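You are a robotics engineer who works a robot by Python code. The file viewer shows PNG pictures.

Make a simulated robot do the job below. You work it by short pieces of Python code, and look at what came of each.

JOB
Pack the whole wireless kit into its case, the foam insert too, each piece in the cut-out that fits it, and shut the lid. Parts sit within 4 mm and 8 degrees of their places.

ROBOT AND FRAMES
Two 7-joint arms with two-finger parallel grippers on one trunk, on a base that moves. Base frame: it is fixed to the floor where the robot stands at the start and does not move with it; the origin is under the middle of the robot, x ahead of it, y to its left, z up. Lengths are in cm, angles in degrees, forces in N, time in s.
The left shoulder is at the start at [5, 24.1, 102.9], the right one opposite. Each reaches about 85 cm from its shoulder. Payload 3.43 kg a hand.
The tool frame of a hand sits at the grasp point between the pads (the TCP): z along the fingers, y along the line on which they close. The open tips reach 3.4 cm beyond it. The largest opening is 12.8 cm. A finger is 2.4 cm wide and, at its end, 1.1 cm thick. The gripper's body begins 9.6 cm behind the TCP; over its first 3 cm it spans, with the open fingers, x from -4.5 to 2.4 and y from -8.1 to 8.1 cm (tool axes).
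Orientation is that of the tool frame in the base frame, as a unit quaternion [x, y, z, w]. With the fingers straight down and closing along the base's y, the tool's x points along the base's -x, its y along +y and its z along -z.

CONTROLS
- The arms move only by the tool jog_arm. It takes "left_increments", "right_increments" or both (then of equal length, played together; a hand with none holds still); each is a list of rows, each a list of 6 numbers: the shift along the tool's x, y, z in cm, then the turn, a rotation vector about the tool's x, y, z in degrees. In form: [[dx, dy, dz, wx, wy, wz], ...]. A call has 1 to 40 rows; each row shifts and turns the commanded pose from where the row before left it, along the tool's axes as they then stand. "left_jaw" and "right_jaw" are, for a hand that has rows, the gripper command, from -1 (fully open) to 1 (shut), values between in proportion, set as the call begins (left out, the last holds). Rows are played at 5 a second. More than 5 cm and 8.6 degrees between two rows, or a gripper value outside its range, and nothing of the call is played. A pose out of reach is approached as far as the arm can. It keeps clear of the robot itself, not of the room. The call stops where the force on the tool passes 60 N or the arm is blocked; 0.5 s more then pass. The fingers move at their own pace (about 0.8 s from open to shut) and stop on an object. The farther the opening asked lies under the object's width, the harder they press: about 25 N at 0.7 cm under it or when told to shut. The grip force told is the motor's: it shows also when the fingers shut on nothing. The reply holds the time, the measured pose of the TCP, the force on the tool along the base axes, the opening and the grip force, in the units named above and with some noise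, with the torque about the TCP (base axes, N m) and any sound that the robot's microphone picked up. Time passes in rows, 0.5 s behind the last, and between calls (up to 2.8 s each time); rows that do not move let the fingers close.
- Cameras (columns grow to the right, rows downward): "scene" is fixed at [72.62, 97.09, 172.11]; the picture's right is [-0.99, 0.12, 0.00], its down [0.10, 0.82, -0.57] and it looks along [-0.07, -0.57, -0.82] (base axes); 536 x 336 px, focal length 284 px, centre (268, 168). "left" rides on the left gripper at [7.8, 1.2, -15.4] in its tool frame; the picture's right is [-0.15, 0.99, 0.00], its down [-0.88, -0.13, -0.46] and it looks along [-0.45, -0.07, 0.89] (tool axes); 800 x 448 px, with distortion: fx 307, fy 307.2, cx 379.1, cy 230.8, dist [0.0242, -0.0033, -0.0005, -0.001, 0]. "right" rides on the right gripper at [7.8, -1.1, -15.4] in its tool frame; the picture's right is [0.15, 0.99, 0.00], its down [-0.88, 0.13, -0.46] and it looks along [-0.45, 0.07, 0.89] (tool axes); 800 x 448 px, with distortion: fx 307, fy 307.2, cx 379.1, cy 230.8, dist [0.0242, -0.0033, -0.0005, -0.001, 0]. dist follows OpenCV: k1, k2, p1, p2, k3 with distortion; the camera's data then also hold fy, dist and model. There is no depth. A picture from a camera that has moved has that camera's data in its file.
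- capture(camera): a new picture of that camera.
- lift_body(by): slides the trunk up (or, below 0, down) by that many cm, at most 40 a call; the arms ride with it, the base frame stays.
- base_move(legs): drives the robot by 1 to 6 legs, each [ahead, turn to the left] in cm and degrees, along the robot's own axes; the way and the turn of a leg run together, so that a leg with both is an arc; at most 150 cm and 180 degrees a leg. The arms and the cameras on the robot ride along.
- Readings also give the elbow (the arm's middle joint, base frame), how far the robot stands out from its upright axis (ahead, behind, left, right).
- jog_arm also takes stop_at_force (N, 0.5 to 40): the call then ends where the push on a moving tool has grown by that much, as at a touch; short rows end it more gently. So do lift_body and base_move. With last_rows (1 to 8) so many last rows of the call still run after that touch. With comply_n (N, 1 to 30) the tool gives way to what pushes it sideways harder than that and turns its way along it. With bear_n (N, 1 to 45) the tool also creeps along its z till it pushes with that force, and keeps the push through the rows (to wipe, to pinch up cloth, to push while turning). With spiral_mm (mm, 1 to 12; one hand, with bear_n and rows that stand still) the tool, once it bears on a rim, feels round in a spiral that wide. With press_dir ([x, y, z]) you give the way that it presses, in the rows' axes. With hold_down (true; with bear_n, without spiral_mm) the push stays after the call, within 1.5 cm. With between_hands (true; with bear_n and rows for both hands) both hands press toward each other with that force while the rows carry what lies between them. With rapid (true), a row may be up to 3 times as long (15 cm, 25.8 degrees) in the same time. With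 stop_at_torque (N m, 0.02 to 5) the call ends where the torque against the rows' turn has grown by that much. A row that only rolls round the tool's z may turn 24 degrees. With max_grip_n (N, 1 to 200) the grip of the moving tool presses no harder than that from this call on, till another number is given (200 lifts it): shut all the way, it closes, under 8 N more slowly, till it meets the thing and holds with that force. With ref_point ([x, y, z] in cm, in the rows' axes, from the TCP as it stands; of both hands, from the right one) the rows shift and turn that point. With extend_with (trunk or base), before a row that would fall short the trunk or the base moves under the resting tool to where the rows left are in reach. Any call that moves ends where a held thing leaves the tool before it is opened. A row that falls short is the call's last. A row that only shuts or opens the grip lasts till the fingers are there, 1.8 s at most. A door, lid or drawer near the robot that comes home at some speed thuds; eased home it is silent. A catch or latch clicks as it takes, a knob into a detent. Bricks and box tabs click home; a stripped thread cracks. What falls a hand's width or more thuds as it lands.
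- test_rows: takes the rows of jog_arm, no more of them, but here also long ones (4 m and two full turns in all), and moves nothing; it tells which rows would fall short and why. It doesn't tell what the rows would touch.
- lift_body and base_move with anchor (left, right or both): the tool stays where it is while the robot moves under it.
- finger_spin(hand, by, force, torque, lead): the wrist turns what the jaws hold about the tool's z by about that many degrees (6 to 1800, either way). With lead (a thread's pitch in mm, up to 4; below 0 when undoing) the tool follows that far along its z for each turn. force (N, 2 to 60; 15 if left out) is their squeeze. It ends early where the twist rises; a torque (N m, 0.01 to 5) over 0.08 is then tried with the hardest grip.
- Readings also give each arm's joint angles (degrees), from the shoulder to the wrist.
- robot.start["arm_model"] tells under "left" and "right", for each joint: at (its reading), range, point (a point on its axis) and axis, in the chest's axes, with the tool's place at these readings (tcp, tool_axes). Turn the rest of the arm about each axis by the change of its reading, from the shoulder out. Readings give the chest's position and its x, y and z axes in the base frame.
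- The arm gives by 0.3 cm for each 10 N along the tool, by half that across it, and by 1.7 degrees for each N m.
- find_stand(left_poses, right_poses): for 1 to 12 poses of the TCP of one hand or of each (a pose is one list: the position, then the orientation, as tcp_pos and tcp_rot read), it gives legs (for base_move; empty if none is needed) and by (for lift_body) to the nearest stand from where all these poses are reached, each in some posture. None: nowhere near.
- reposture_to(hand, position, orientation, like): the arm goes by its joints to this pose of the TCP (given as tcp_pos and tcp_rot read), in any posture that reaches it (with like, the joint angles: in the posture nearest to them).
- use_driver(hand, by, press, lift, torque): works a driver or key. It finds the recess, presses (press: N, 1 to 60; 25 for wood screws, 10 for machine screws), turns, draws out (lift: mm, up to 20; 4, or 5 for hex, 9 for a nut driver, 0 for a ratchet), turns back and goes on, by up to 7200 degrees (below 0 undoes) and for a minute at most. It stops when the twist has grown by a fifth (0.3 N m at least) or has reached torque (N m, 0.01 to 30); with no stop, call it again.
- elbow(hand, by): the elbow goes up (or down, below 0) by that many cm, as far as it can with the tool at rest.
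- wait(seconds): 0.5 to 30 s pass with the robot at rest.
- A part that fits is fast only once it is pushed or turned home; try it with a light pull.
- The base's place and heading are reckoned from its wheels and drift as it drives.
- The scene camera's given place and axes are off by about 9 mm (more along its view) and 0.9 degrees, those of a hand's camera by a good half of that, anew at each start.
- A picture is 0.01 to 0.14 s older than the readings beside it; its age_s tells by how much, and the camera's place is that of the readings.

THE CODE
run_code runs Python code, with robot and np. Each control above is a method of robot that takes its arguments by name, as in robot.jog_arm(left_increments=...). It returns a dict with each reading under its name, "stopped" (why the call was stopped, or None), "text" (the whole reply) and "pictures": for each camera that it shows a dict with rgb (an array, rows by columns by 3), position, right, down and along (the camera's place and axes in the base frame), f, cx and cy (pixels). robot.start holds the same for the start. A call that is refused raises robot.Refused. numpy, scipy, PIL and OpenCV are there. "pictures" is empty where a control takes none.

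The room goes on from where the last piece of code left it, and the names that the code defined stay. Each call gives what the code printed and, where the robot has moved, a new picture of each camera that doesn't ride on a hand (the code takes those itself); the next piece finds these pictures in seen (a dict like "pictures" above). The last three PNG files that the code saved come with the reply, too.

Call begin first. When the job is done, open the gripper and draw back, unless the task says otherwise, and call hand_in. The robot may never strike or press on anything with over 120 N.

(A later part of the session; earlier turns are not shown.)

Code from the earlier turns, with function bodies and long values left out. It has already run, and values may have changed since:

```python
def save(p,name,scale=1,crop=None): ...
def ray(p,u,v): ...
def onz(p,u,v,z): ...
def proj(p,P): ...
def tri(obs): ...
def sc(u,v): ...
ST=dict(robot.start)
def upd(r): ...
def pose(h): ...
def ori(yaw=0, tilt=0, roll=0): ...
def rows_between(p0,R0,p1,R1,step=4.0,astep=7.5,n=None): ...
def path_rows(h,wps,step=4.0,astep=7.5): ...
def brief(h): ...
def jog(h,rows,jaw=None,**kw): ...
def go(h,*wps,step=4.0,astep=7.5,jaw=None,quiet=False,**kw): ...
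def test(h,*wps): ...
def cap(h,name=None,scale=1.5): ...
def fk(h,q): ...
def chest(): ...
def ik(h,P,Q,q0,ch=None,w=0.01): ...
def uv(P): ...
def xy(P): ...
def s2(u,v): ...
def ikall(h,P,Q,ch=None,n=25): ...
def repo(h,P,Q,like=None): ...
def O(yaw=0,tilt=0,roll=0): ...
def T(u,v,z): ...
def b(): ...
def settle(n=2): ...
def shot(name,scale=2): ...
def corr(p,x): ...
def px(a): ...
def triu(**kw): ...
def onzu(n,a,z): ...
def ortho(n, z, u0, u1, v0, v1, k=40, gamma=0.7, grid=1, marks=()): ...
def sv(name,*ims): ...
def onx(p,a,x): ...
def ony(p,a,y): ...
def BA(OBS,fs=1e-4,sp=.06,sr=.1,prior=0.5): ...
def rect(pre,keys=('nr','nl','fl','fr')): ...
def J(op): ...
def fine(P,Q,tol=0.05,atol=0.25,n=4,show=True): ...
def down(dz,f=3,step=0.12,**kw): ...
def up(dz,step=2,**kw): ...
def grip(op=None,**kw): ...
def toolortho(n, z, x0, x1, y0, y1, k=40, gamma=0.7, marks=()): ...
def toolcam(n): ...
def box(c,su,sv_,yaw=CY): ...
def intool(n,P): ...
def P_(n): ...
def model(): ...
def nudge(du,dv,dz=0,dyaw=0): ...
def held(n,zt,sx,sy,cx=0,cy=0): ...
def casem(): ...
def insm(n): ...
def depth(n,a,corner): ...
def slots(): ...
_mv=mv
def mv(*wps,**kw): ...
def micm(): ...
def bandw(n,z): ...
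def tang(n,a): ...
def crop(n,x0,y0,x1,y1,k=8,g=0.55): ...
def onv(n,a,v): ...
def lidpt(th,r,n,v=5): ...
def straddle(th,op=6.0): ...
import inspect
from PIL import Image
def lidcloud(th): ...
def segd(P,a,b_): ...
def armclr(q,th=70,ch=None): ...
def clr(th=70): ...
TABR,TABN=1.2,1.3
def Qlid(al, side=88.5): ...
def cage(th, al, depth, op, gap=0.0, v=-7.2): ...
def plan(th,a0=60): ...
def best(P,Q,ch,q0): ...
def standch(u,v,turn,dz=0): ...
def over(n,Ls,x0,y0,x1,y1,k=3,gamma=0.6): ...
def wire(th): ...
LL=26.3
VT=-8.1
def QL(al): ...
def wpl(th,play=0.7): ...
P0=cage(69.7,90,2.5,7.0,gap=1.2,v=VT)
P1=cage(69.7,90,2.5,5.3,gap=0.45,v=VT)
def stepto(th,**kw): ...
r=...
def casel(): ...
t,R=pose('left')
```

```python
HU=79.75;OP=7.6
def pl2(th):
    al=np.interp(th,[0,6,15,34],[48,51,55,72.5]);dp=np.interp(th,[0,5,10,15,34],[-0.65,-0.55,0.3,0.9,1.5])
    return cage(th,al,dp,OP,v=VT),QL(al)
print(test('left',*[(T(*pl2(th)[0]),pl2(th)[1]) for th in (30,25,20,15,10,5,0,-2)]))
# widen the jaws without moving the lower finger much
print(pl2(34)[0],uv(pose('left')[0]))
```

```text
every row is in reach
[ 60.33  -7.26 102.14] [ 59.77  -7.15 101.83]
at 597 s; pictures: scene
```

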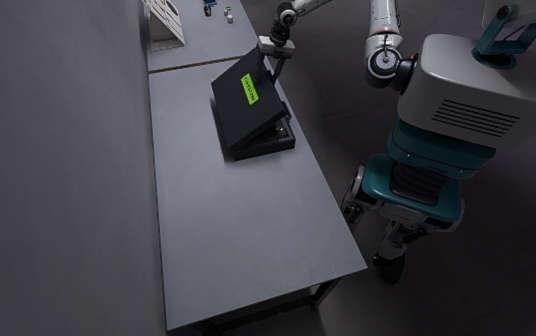

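```python
OP=6.57
def pl2(th):
    al=np.interp(th,[0,6,15,34],[48,51,55,72.5]);dp=np.interp(th,[0,5,10,15,34],[-0.65,-0.55,0.1,0.6,1.4])
    return cage(th,al,dp,OP,v=VT),QL(al)
def snd(r): return [l for l in r['text'].split('\n') if 'sound' in l or 'hear' in l or 'thud' in l or 'click' in l]
r=mv(*[pl2(th) for th in (30,25,20,15)],step=0.35,astep=1.0,stop_at_force=12);print(snd(r))
shot('V15');print(np.round(uv(np.array(ST['left_mean force'])),2),pl2(15)[0])
sv('w',over('V15',wire(15)+casel(),560,100,1160,640,k=2,gamma=0.5))
```

```text
t 602.6 uvz [54.85 -7.16 95.21] yaw 87.5 z [0.572, -0.018] F [-0.  -0.2 -2.8] M [-0.09 -0.04  0.02] op 6.55 g 1.3 q [104, -2, 114, 122, -103, -30, 111] el [ 16.   2. 128.] 
[]
[-0.94 -0.84 -2.07] [54.65 -7.02 95.41]
at 603 s; pictures: scene, V15.png, w.png
```

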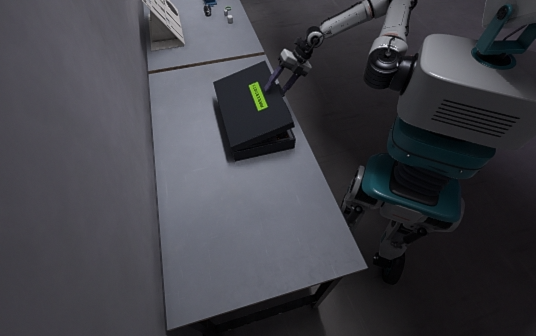

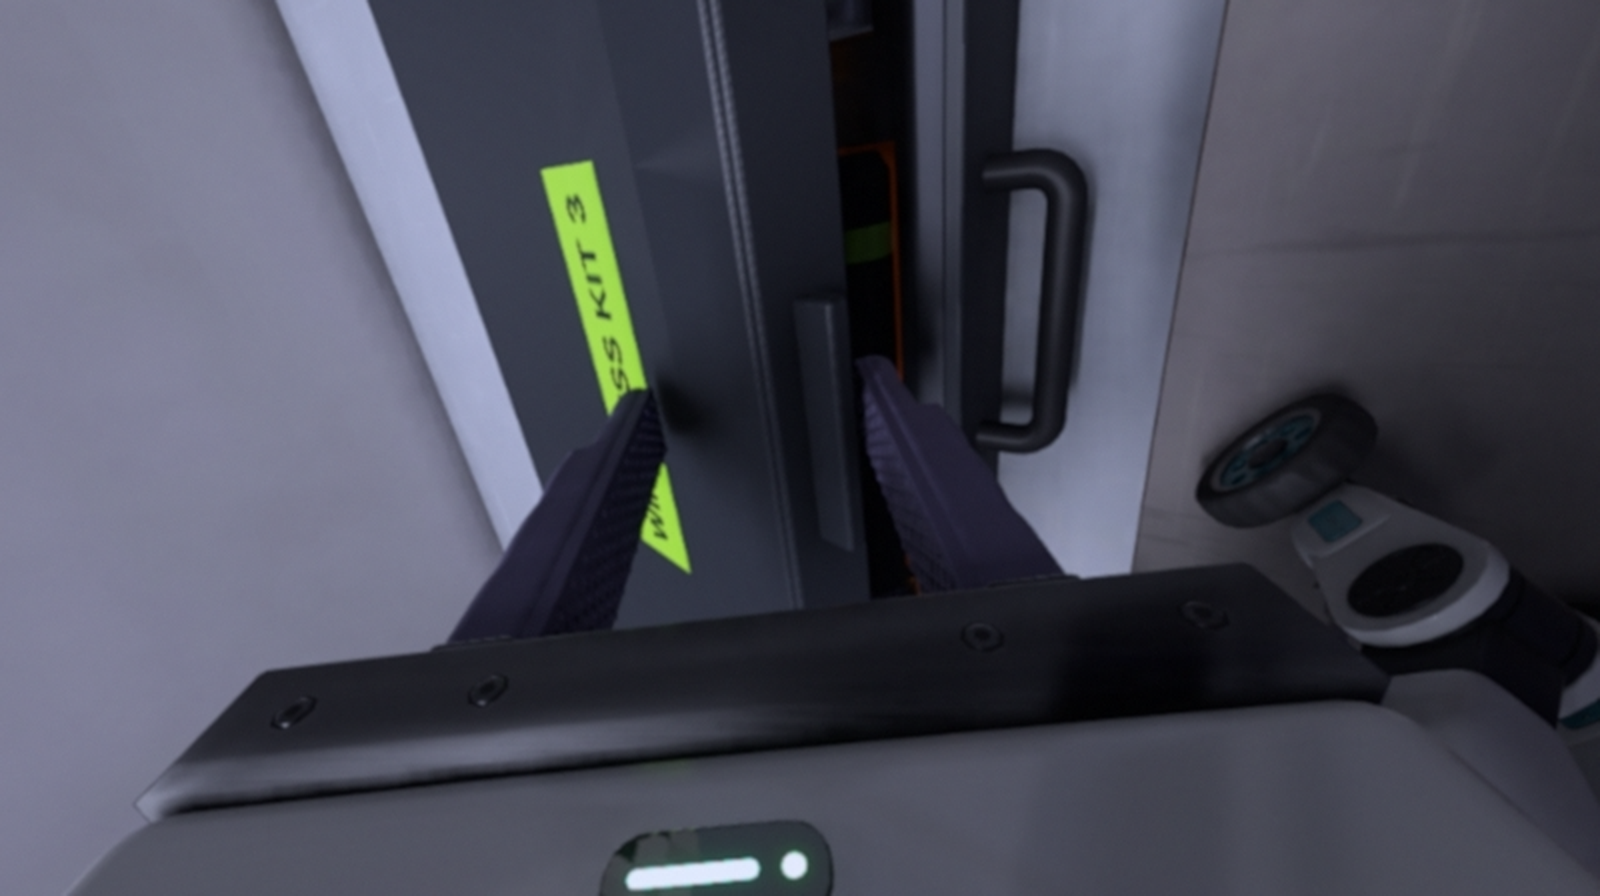

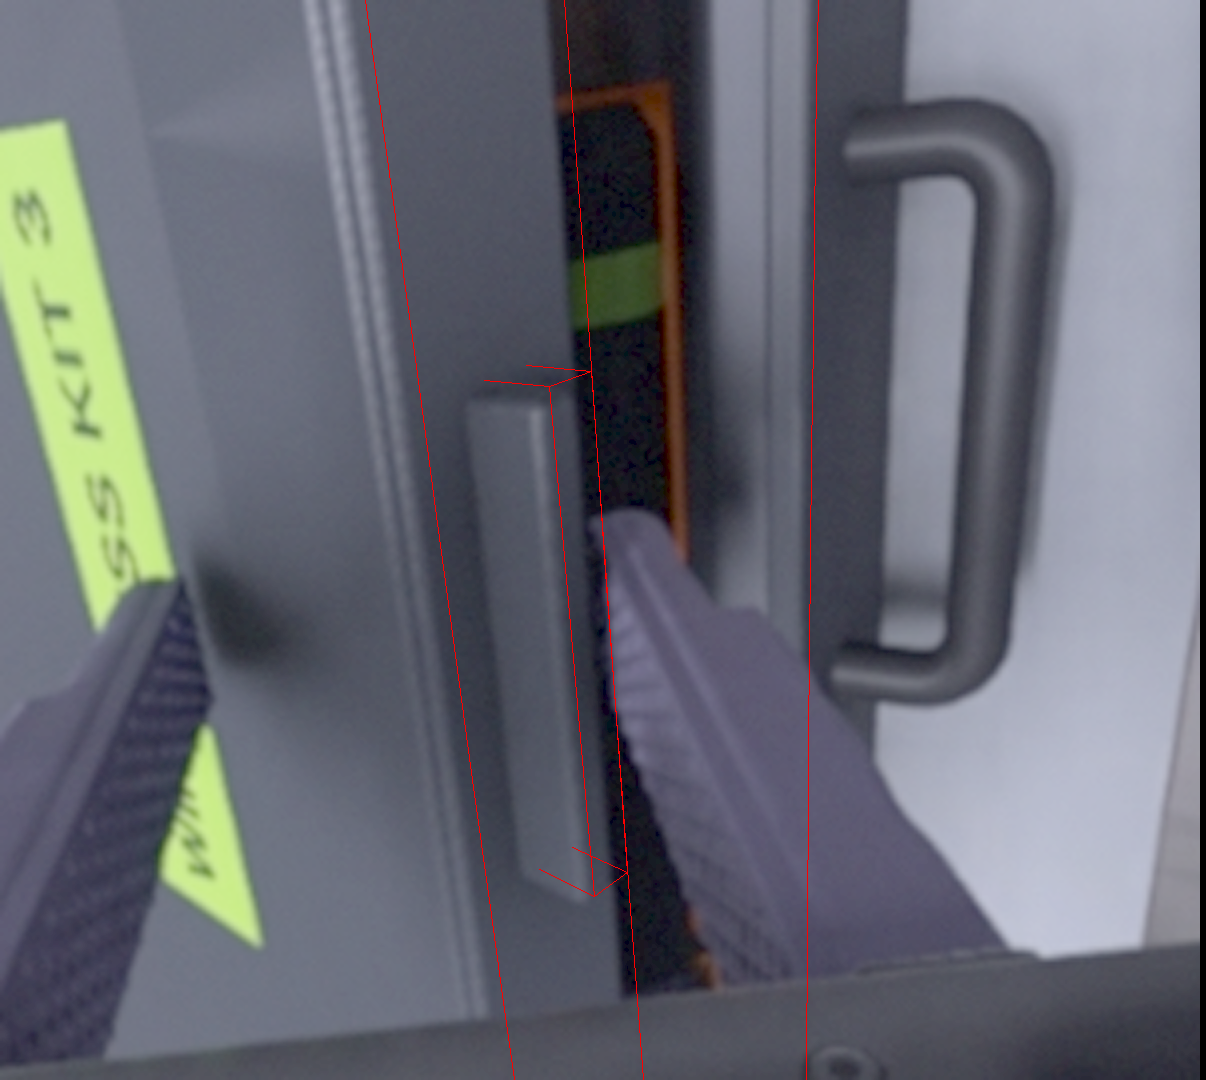

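```python
r=mv(*[pl2(th) for th in (12,10,8,6)],step=0.2,astep=0.6,stop_at_force=10);print(snd(r))
shot('V6');print(np.round(uv(np.array(ST['left_mean force'])),2),pl2(6)[0])
def tipl():
    t,R=pose('left');o=ST['left_opening']/2
    return [[uv(t+R.apply(p)) for p in ([1.2,o,0],[1.2,o,3.8],[-1.2,o,3.8],[-1.2,o,0])]]
print(np.round(tipl()[0][1:3],2),lidpt(0,LL,0,VT))
sv('w',over('V6',wire(6)+casel()+tipl(),660,200,1100,600,k=3,gamma=0.5))
```

```text
t 607.4 uvz [52.88 -6.68 92.27] yaw 87.5 z [0.633, -0.034] F [-0.4 -0.1 -2.2] M [-0.03  0.01  0.03] op 6.56 g 0.8 q [97, -8, 119, 122, -100, -26, 119] el [ 13.   3. 124.] 
[]
[-1.84  0.31 -2.27] [52.94 -6.94 92.2 ]
[[52.69 -7.9  87.26]
 [52.8  -5.5  87.25]] [52.9  -6.94 84.1 ]
at 608 s; pictures: scene, V6.png, w.png
```

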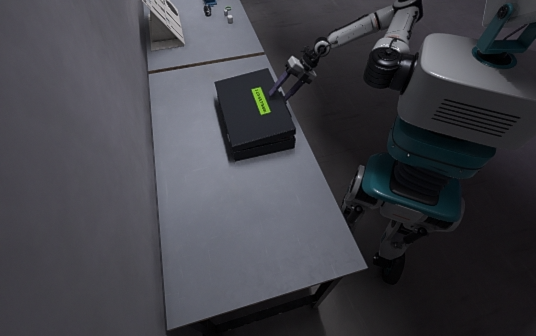

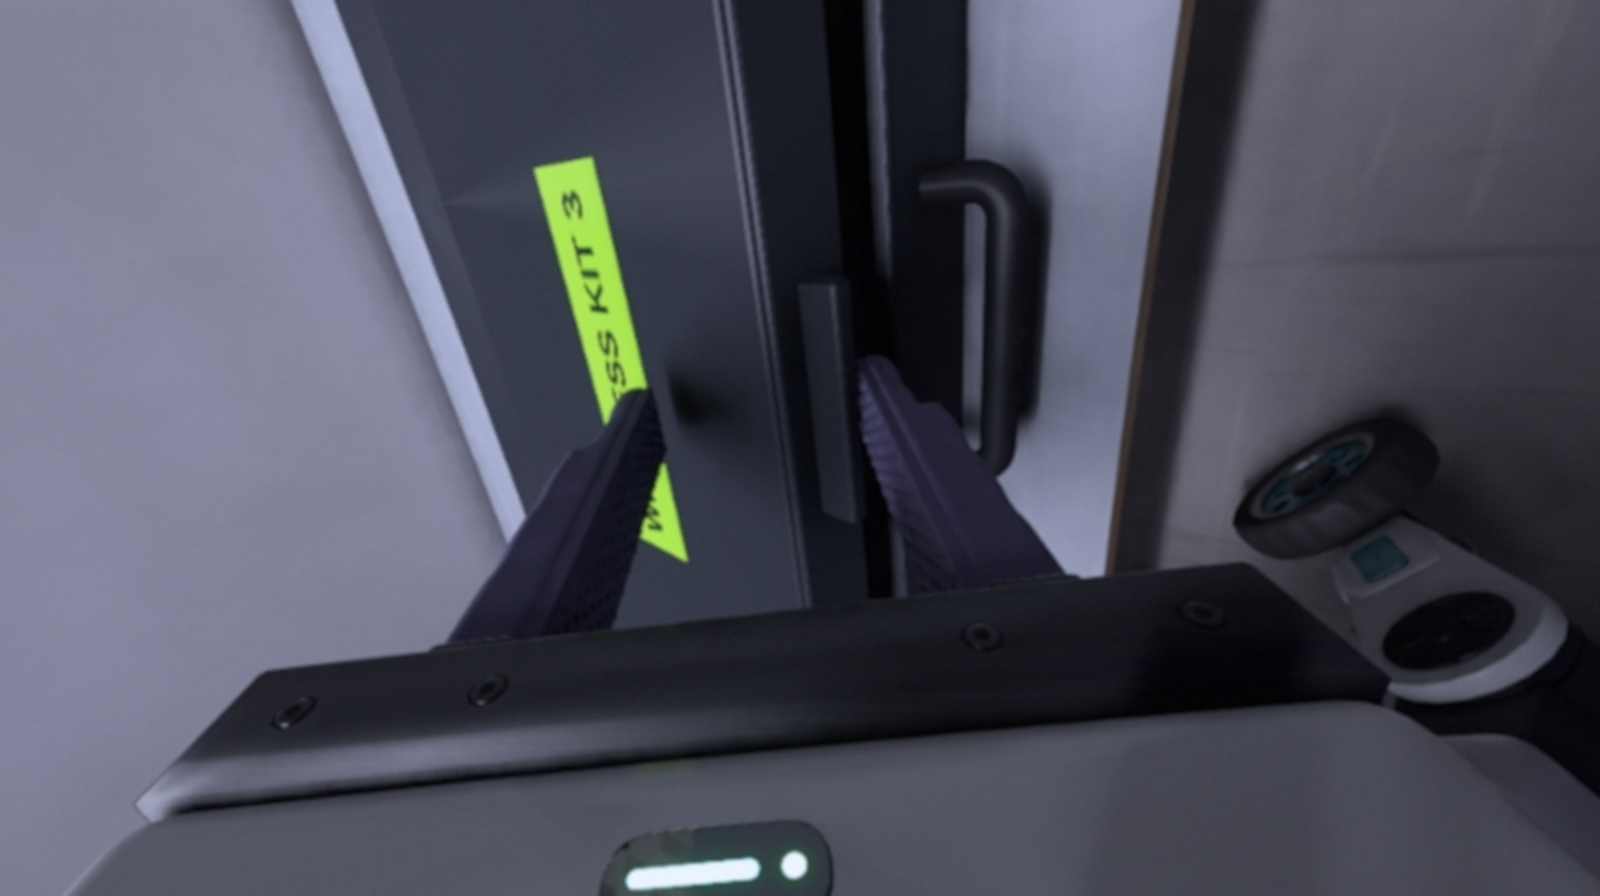

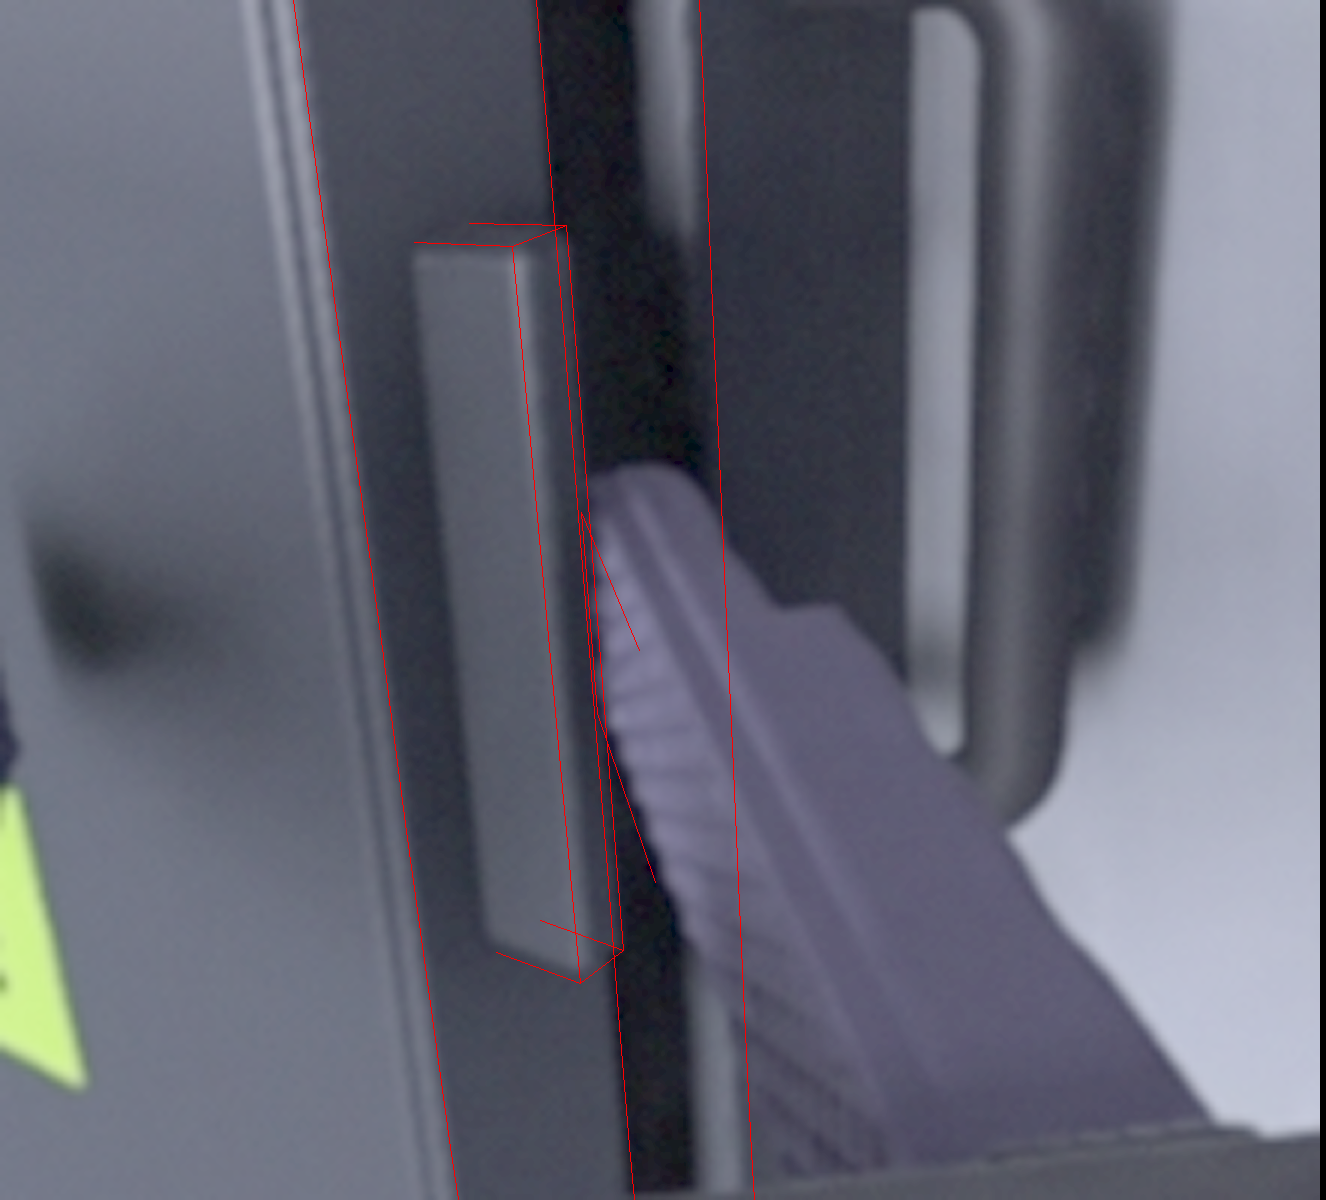

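```python
r=mv(*[pl2(th) for th in (5,3,1.5)],step=0.15,astep=0.5,stop_at_force=6);print(snd(r))
shot('V1');print(np.round(uv(np.array(ST['left_mean force'])),2),np.round(tipl()[0][1:3],2))
if not r['stopped']:
    r=mv(*[pl2(th) for th in (0,-1.5)],step=0.08,astep=0.5,stop_at_force=6);print(snd(r))
    shot('V0');print(np.round(uv(np.array(ST['left_mean force'])),2),np.round(tipl()[0][1:3],2))
    sv('w',over('V1',wire(1.5)+casel(),660,200,1000,600,k=2,gamma=0.5),over('V0',wire(0)+casel(),660,200,1000,600,k=2,gamma=0.5))
```

```text
t 611.4 uvz [52.53 -7.   90.46] yaw 87.4 z [0.656, -0.026] F [-1.8 -0.1 -2.4] M [-0.01  0.06 -0.01] op 6.54 g 1.6 q [92, -10, 120, 119, -102, -26, 125] el [ 12.   4. 121.] 
[]
[-0.93  0.51 -2.69] [[52.51 -8.18 85.44]
 [52.62 -5.78 85.45]]
t 616.4 uvz [52.44 -6.97 88.78] yaw 87.5 z [0.668, -0.029] F [ 0.5 -0.1 -0.2] M [-0.02  0.01  0.  ] op 6.5 g 0.1 q [89, -10, 122, 118, -101, -24, 128] el [ 12.   4. 121.] 
[]
[ 0.11 -0.03 -0.01] [[52.52 -8.17 83.79]
 [52.62 -5.77 83.79]]
at 617 s; pictures: scene, V1.png, V0.png, w.png
```

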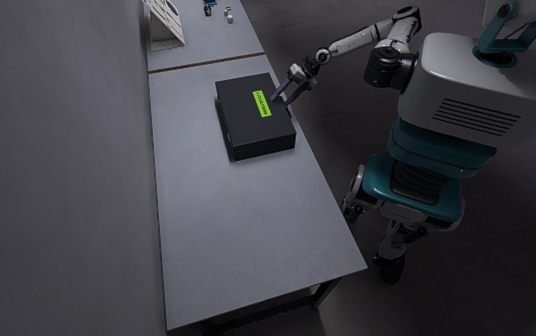

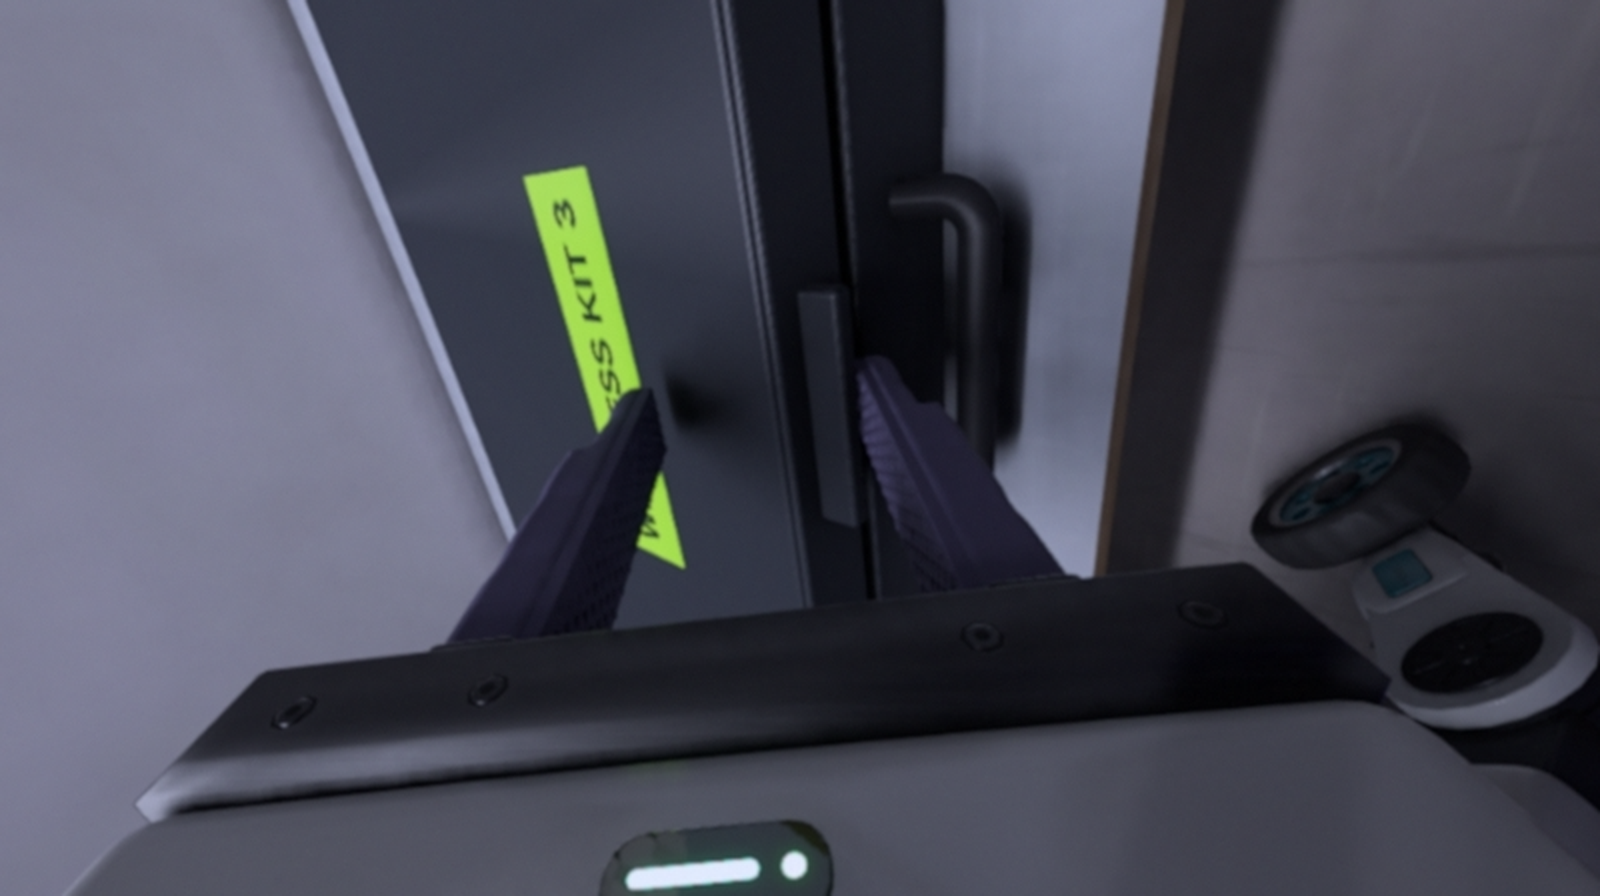

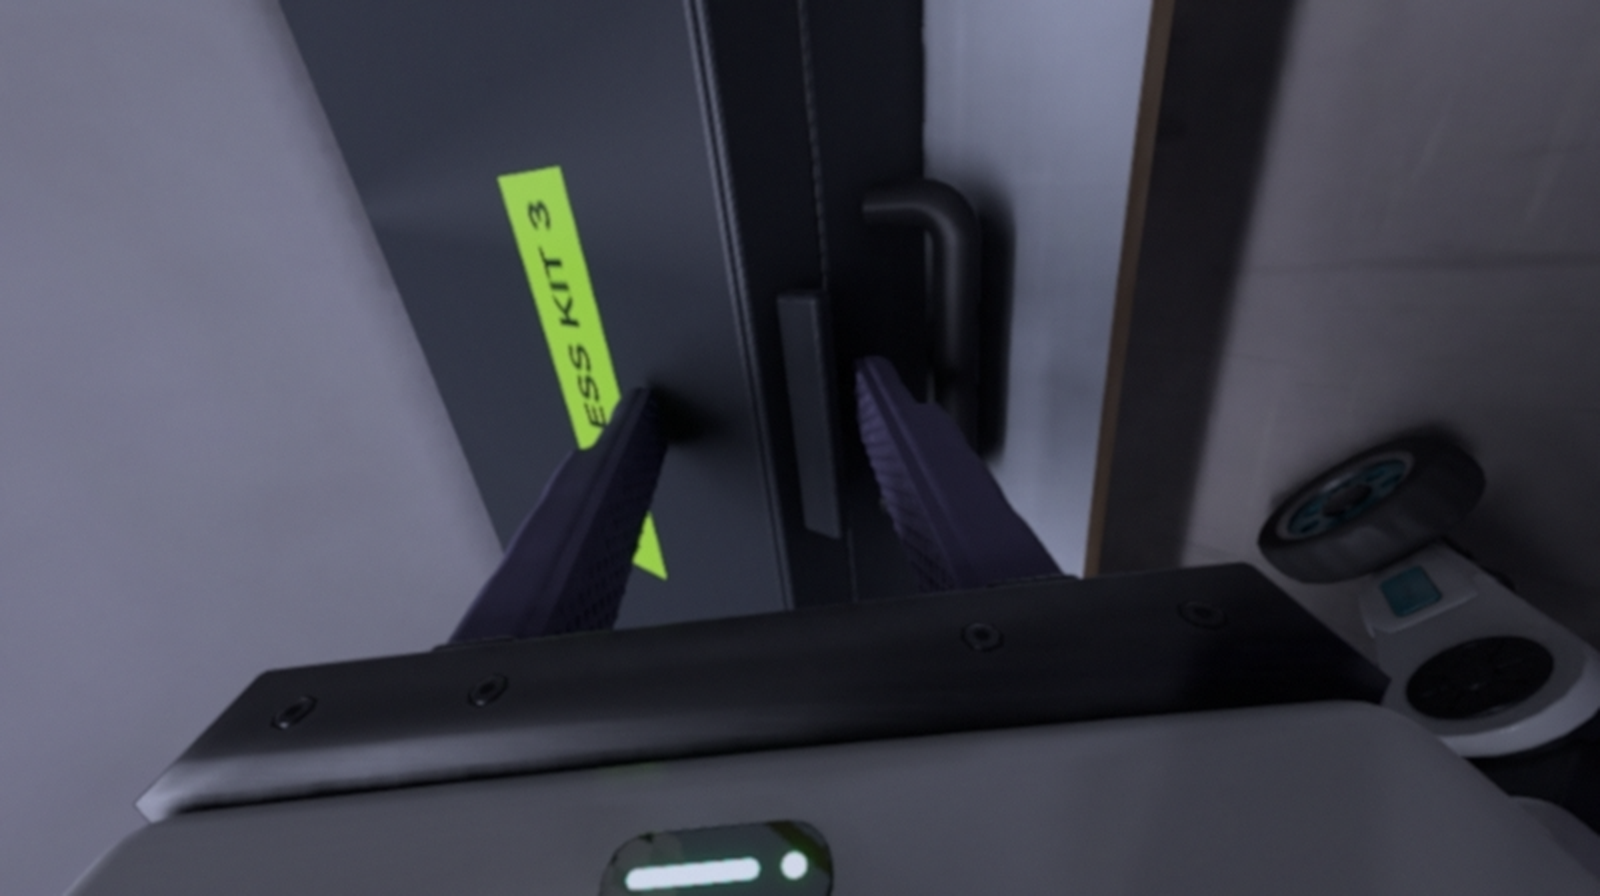

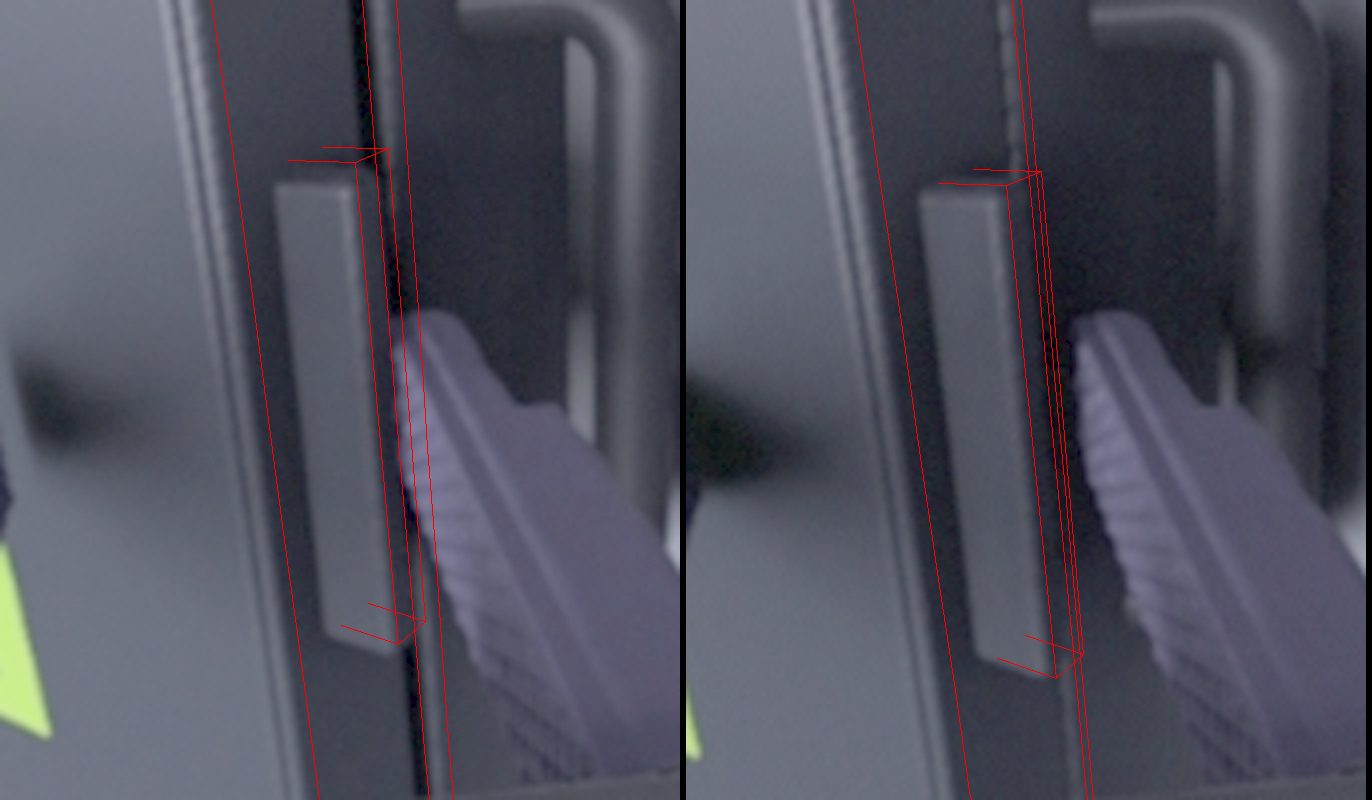

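```python
nudge(-0.7,0,0)
r=down(2.0,f=10,step=0.1);print(snd(r))
shot('V00');print(np.round(uv(np.array(ST['left_mean force'])),2),np.round(tipl()[0][1:3],2))
t,R=pose('left');print('upper tip',uv(t+R.apply([0,-ST['left_opening']/2,3.8])))
up(0.8,step=0.3)
shot('V01')
sv('w',over('V0',[],660,0,1000,600,k=2,gamma=0.45),over('V00',[],660,0,1000,600,k=2,gamma=0.45),over('V01',[],660,0,1000,600,k=2,gamma=0.45))
```

```text
t 617.6 uvz [51.52 -6.74 88.73] yaw 87.7 z [0.669, -0.027] F [-0.8  1.  -0.3] M [-0.01 -0.01  0.01] op 6.5 g 0.0 q [89, -12, 121, 118, -102, -25, 130] el [ 12.   5. 120.] 
STOPPED stopped in row 9 (left hand): the force on the tool changed by as much as was asked; the commanded pose now lies on the row's line, as far along as the tool got
t 619.9 uvz [51.58 -6.8  88.41] yaw 87.4 z [0.678, -0.031] F [-0.2 -0.7  3.4] M [-0.01 -0.14 -0.05] op 6.56 g 1.1 q [88, -12, 121, 117, -102, -25, 131] el [ 11.   5. 120.] stopped in row 9 (left hand): the force on the tool changed by as much as was asked; the commanded pose now lies on the row's line, as far along as the tool got
[]
[-0.2  -0.7   3.06] [[51.69 -8.01 83.39]
 [51.8  -5.61 83.39]]
upper tip [56.56 -7.03 87.85]
t 621.2 uvz [51.49 -6.86 89.28] yaw 87.1 z [0.669, -0.027] F [0.8 0.2 0.3] M [-0.   -0.02 -0.02] op 6.5 g 0.1 q [89, -12, 120, 118, -102, -26, 129] el [ 11.   5. 121.]
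at 622 s; pictures: scene, V00.png, V01.png
```

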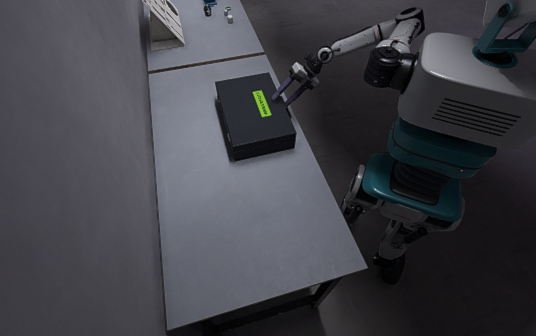

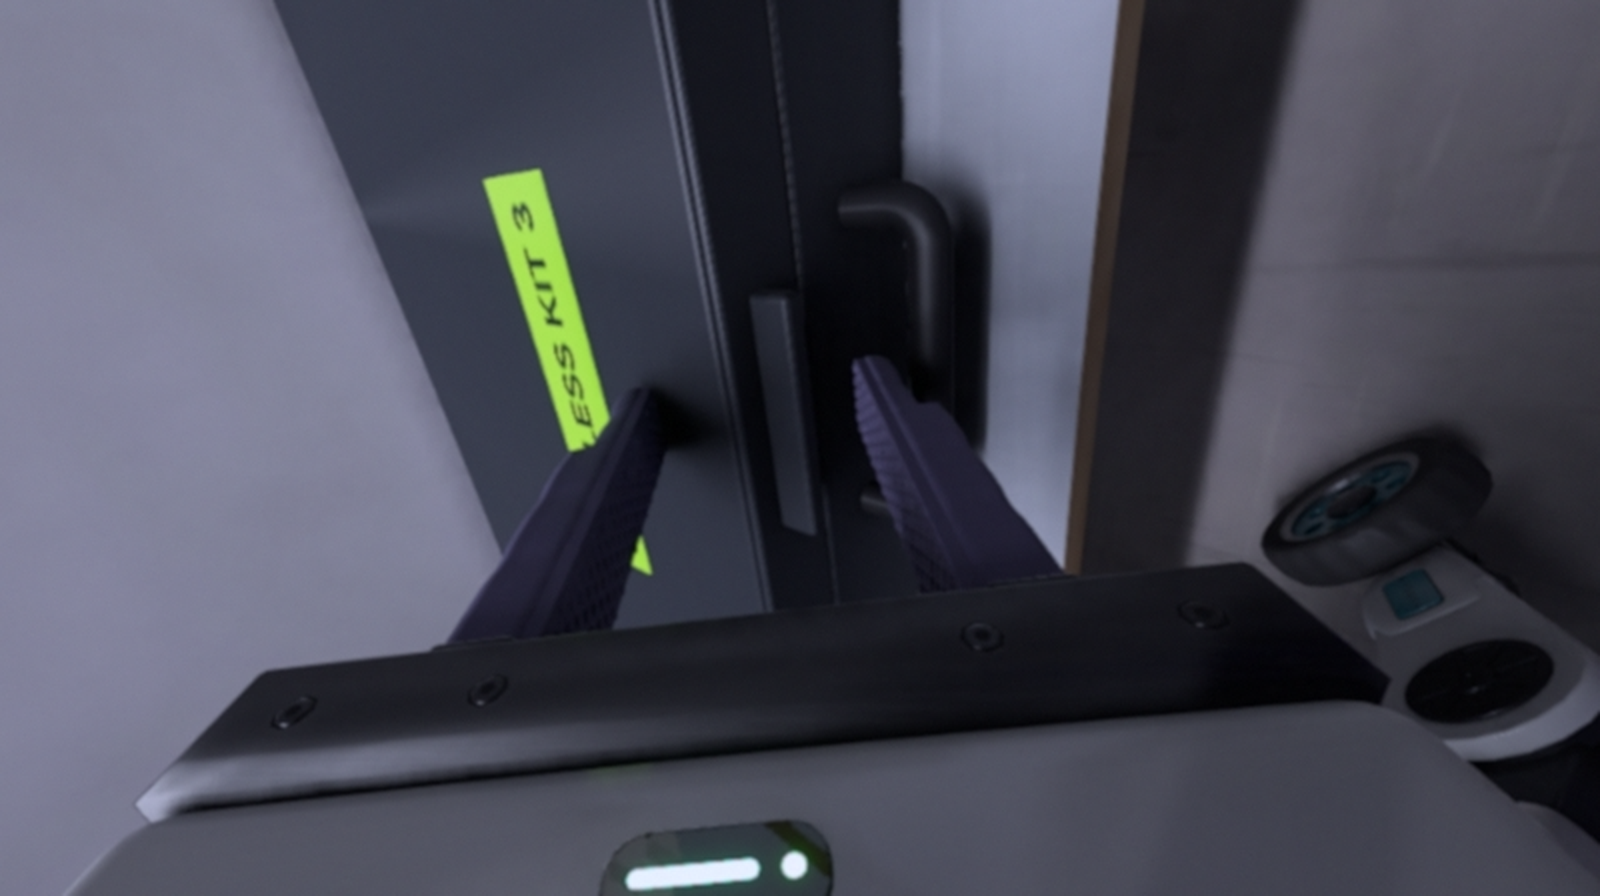

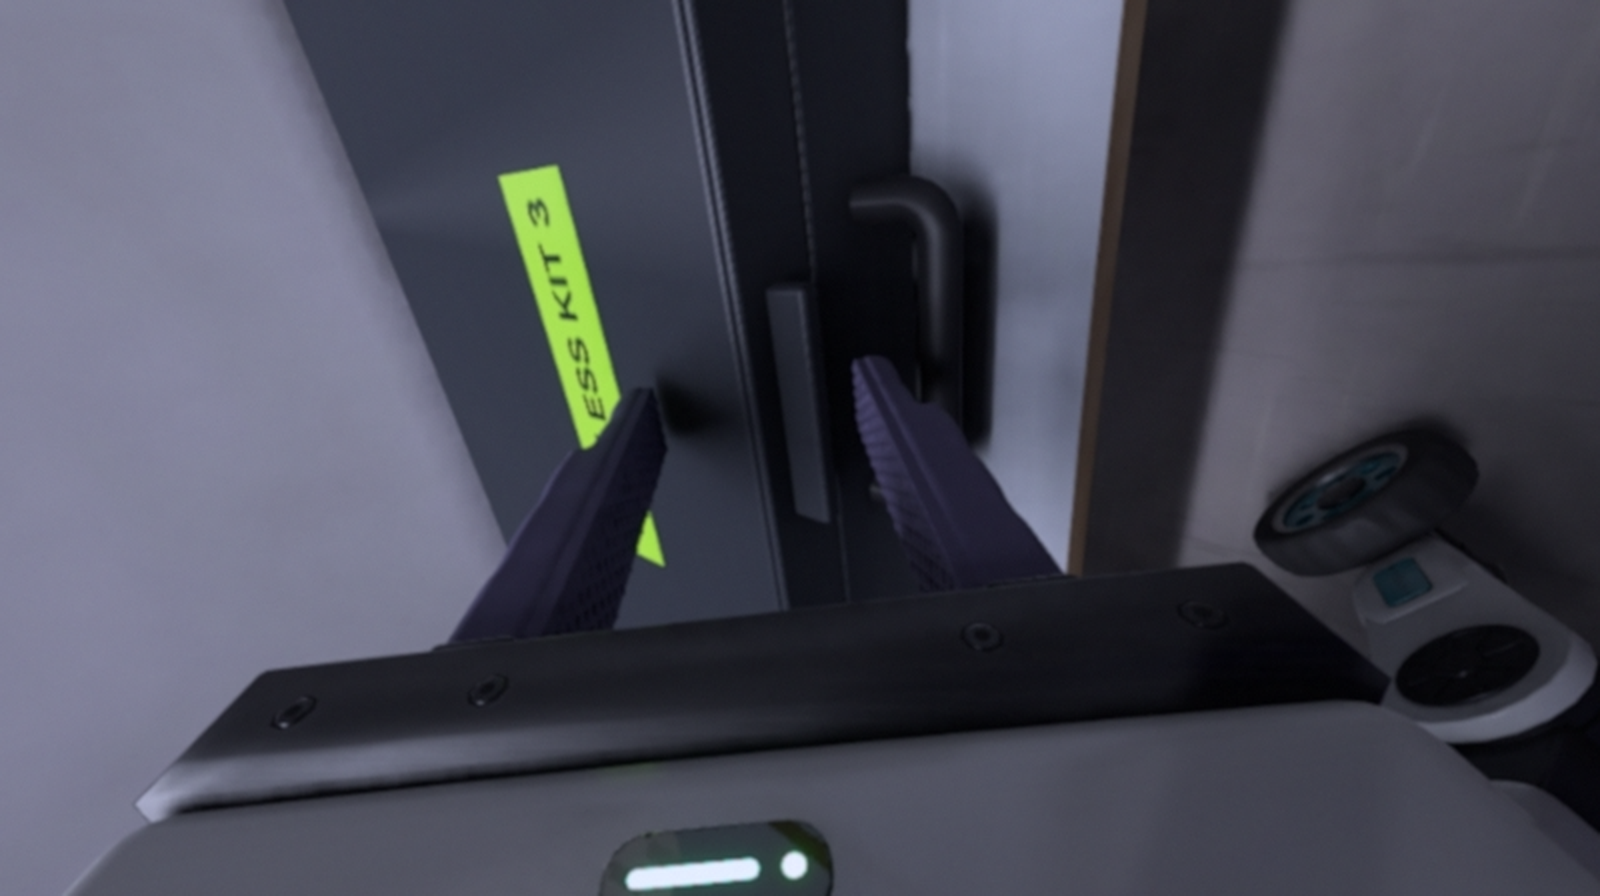

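```python
p=uv(pose('left')[0])
R_=[(p+[-1.8,0,0.3],QL(48)),(p+[-4.5,0,4],QL(48))]
t=test('left',*[(T(*P),Q) for P,Q in R_]);print(t)
mv(*R_,step=0.6,stop_at_force=5)
grip(12.8);shot('W1')
R_=[((50,-7,104),QL(65)),((52,-4,112),QL(80))]
t=test('left',*[(T(*P),Q) for P,Q in R_]);print(t)
mv(*R_,step=2,astep=4);shot('W2')
sv('w',over('W1',[],640,0,1000,600,k=2,gamma=0.45),over('W2',[],300,0,900,600,k=2,gamma=0.5))
r=robot.capture(camera='scene');Image.fromarray(r['pictures']['scene']['rgb']).point(lambda x:int(255*(x/255)**0.55)).resize((1608,1008),Image.LANCZOS).save('scene.png')
```

```text
every row is in reach
t 625.2 uvz [47.12 -6.75 93.15] yaw 88.1 z [0.668, -0.026] F [-0.7  0.3 -0.7] M [0.   0.03 0.02] op 6.5 g 0.0 q [97, -20, 120, 121, -119, -29, 145] el [  9.   8. 125.] 
t 626.6 uvz [47.07 -6.75 93.18] yaw 88.1 z [0.668, -0.026] F [ 0.1  0.1 -0.1] M [0.06 0.03 0.01] op 12.81 g 0.2 q [97, -20, 120, 121, -119, -29, 145] el [  9.   8. 125.] 
every row is in reach
t 629.9 uvz [ 51.97  -3.88 111.84] yaw 87.3 z [0.173, -0.014] F [0.4 0.5 0.3] M [0.03 0.02 0.  ] op 12.81 g 0.1 q [140, -2, 94, 120, -140, -58, 113] el [ 23.   9. 146.]
at 630 s; pictures: scene, W2.png, w.png, scene.png
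```

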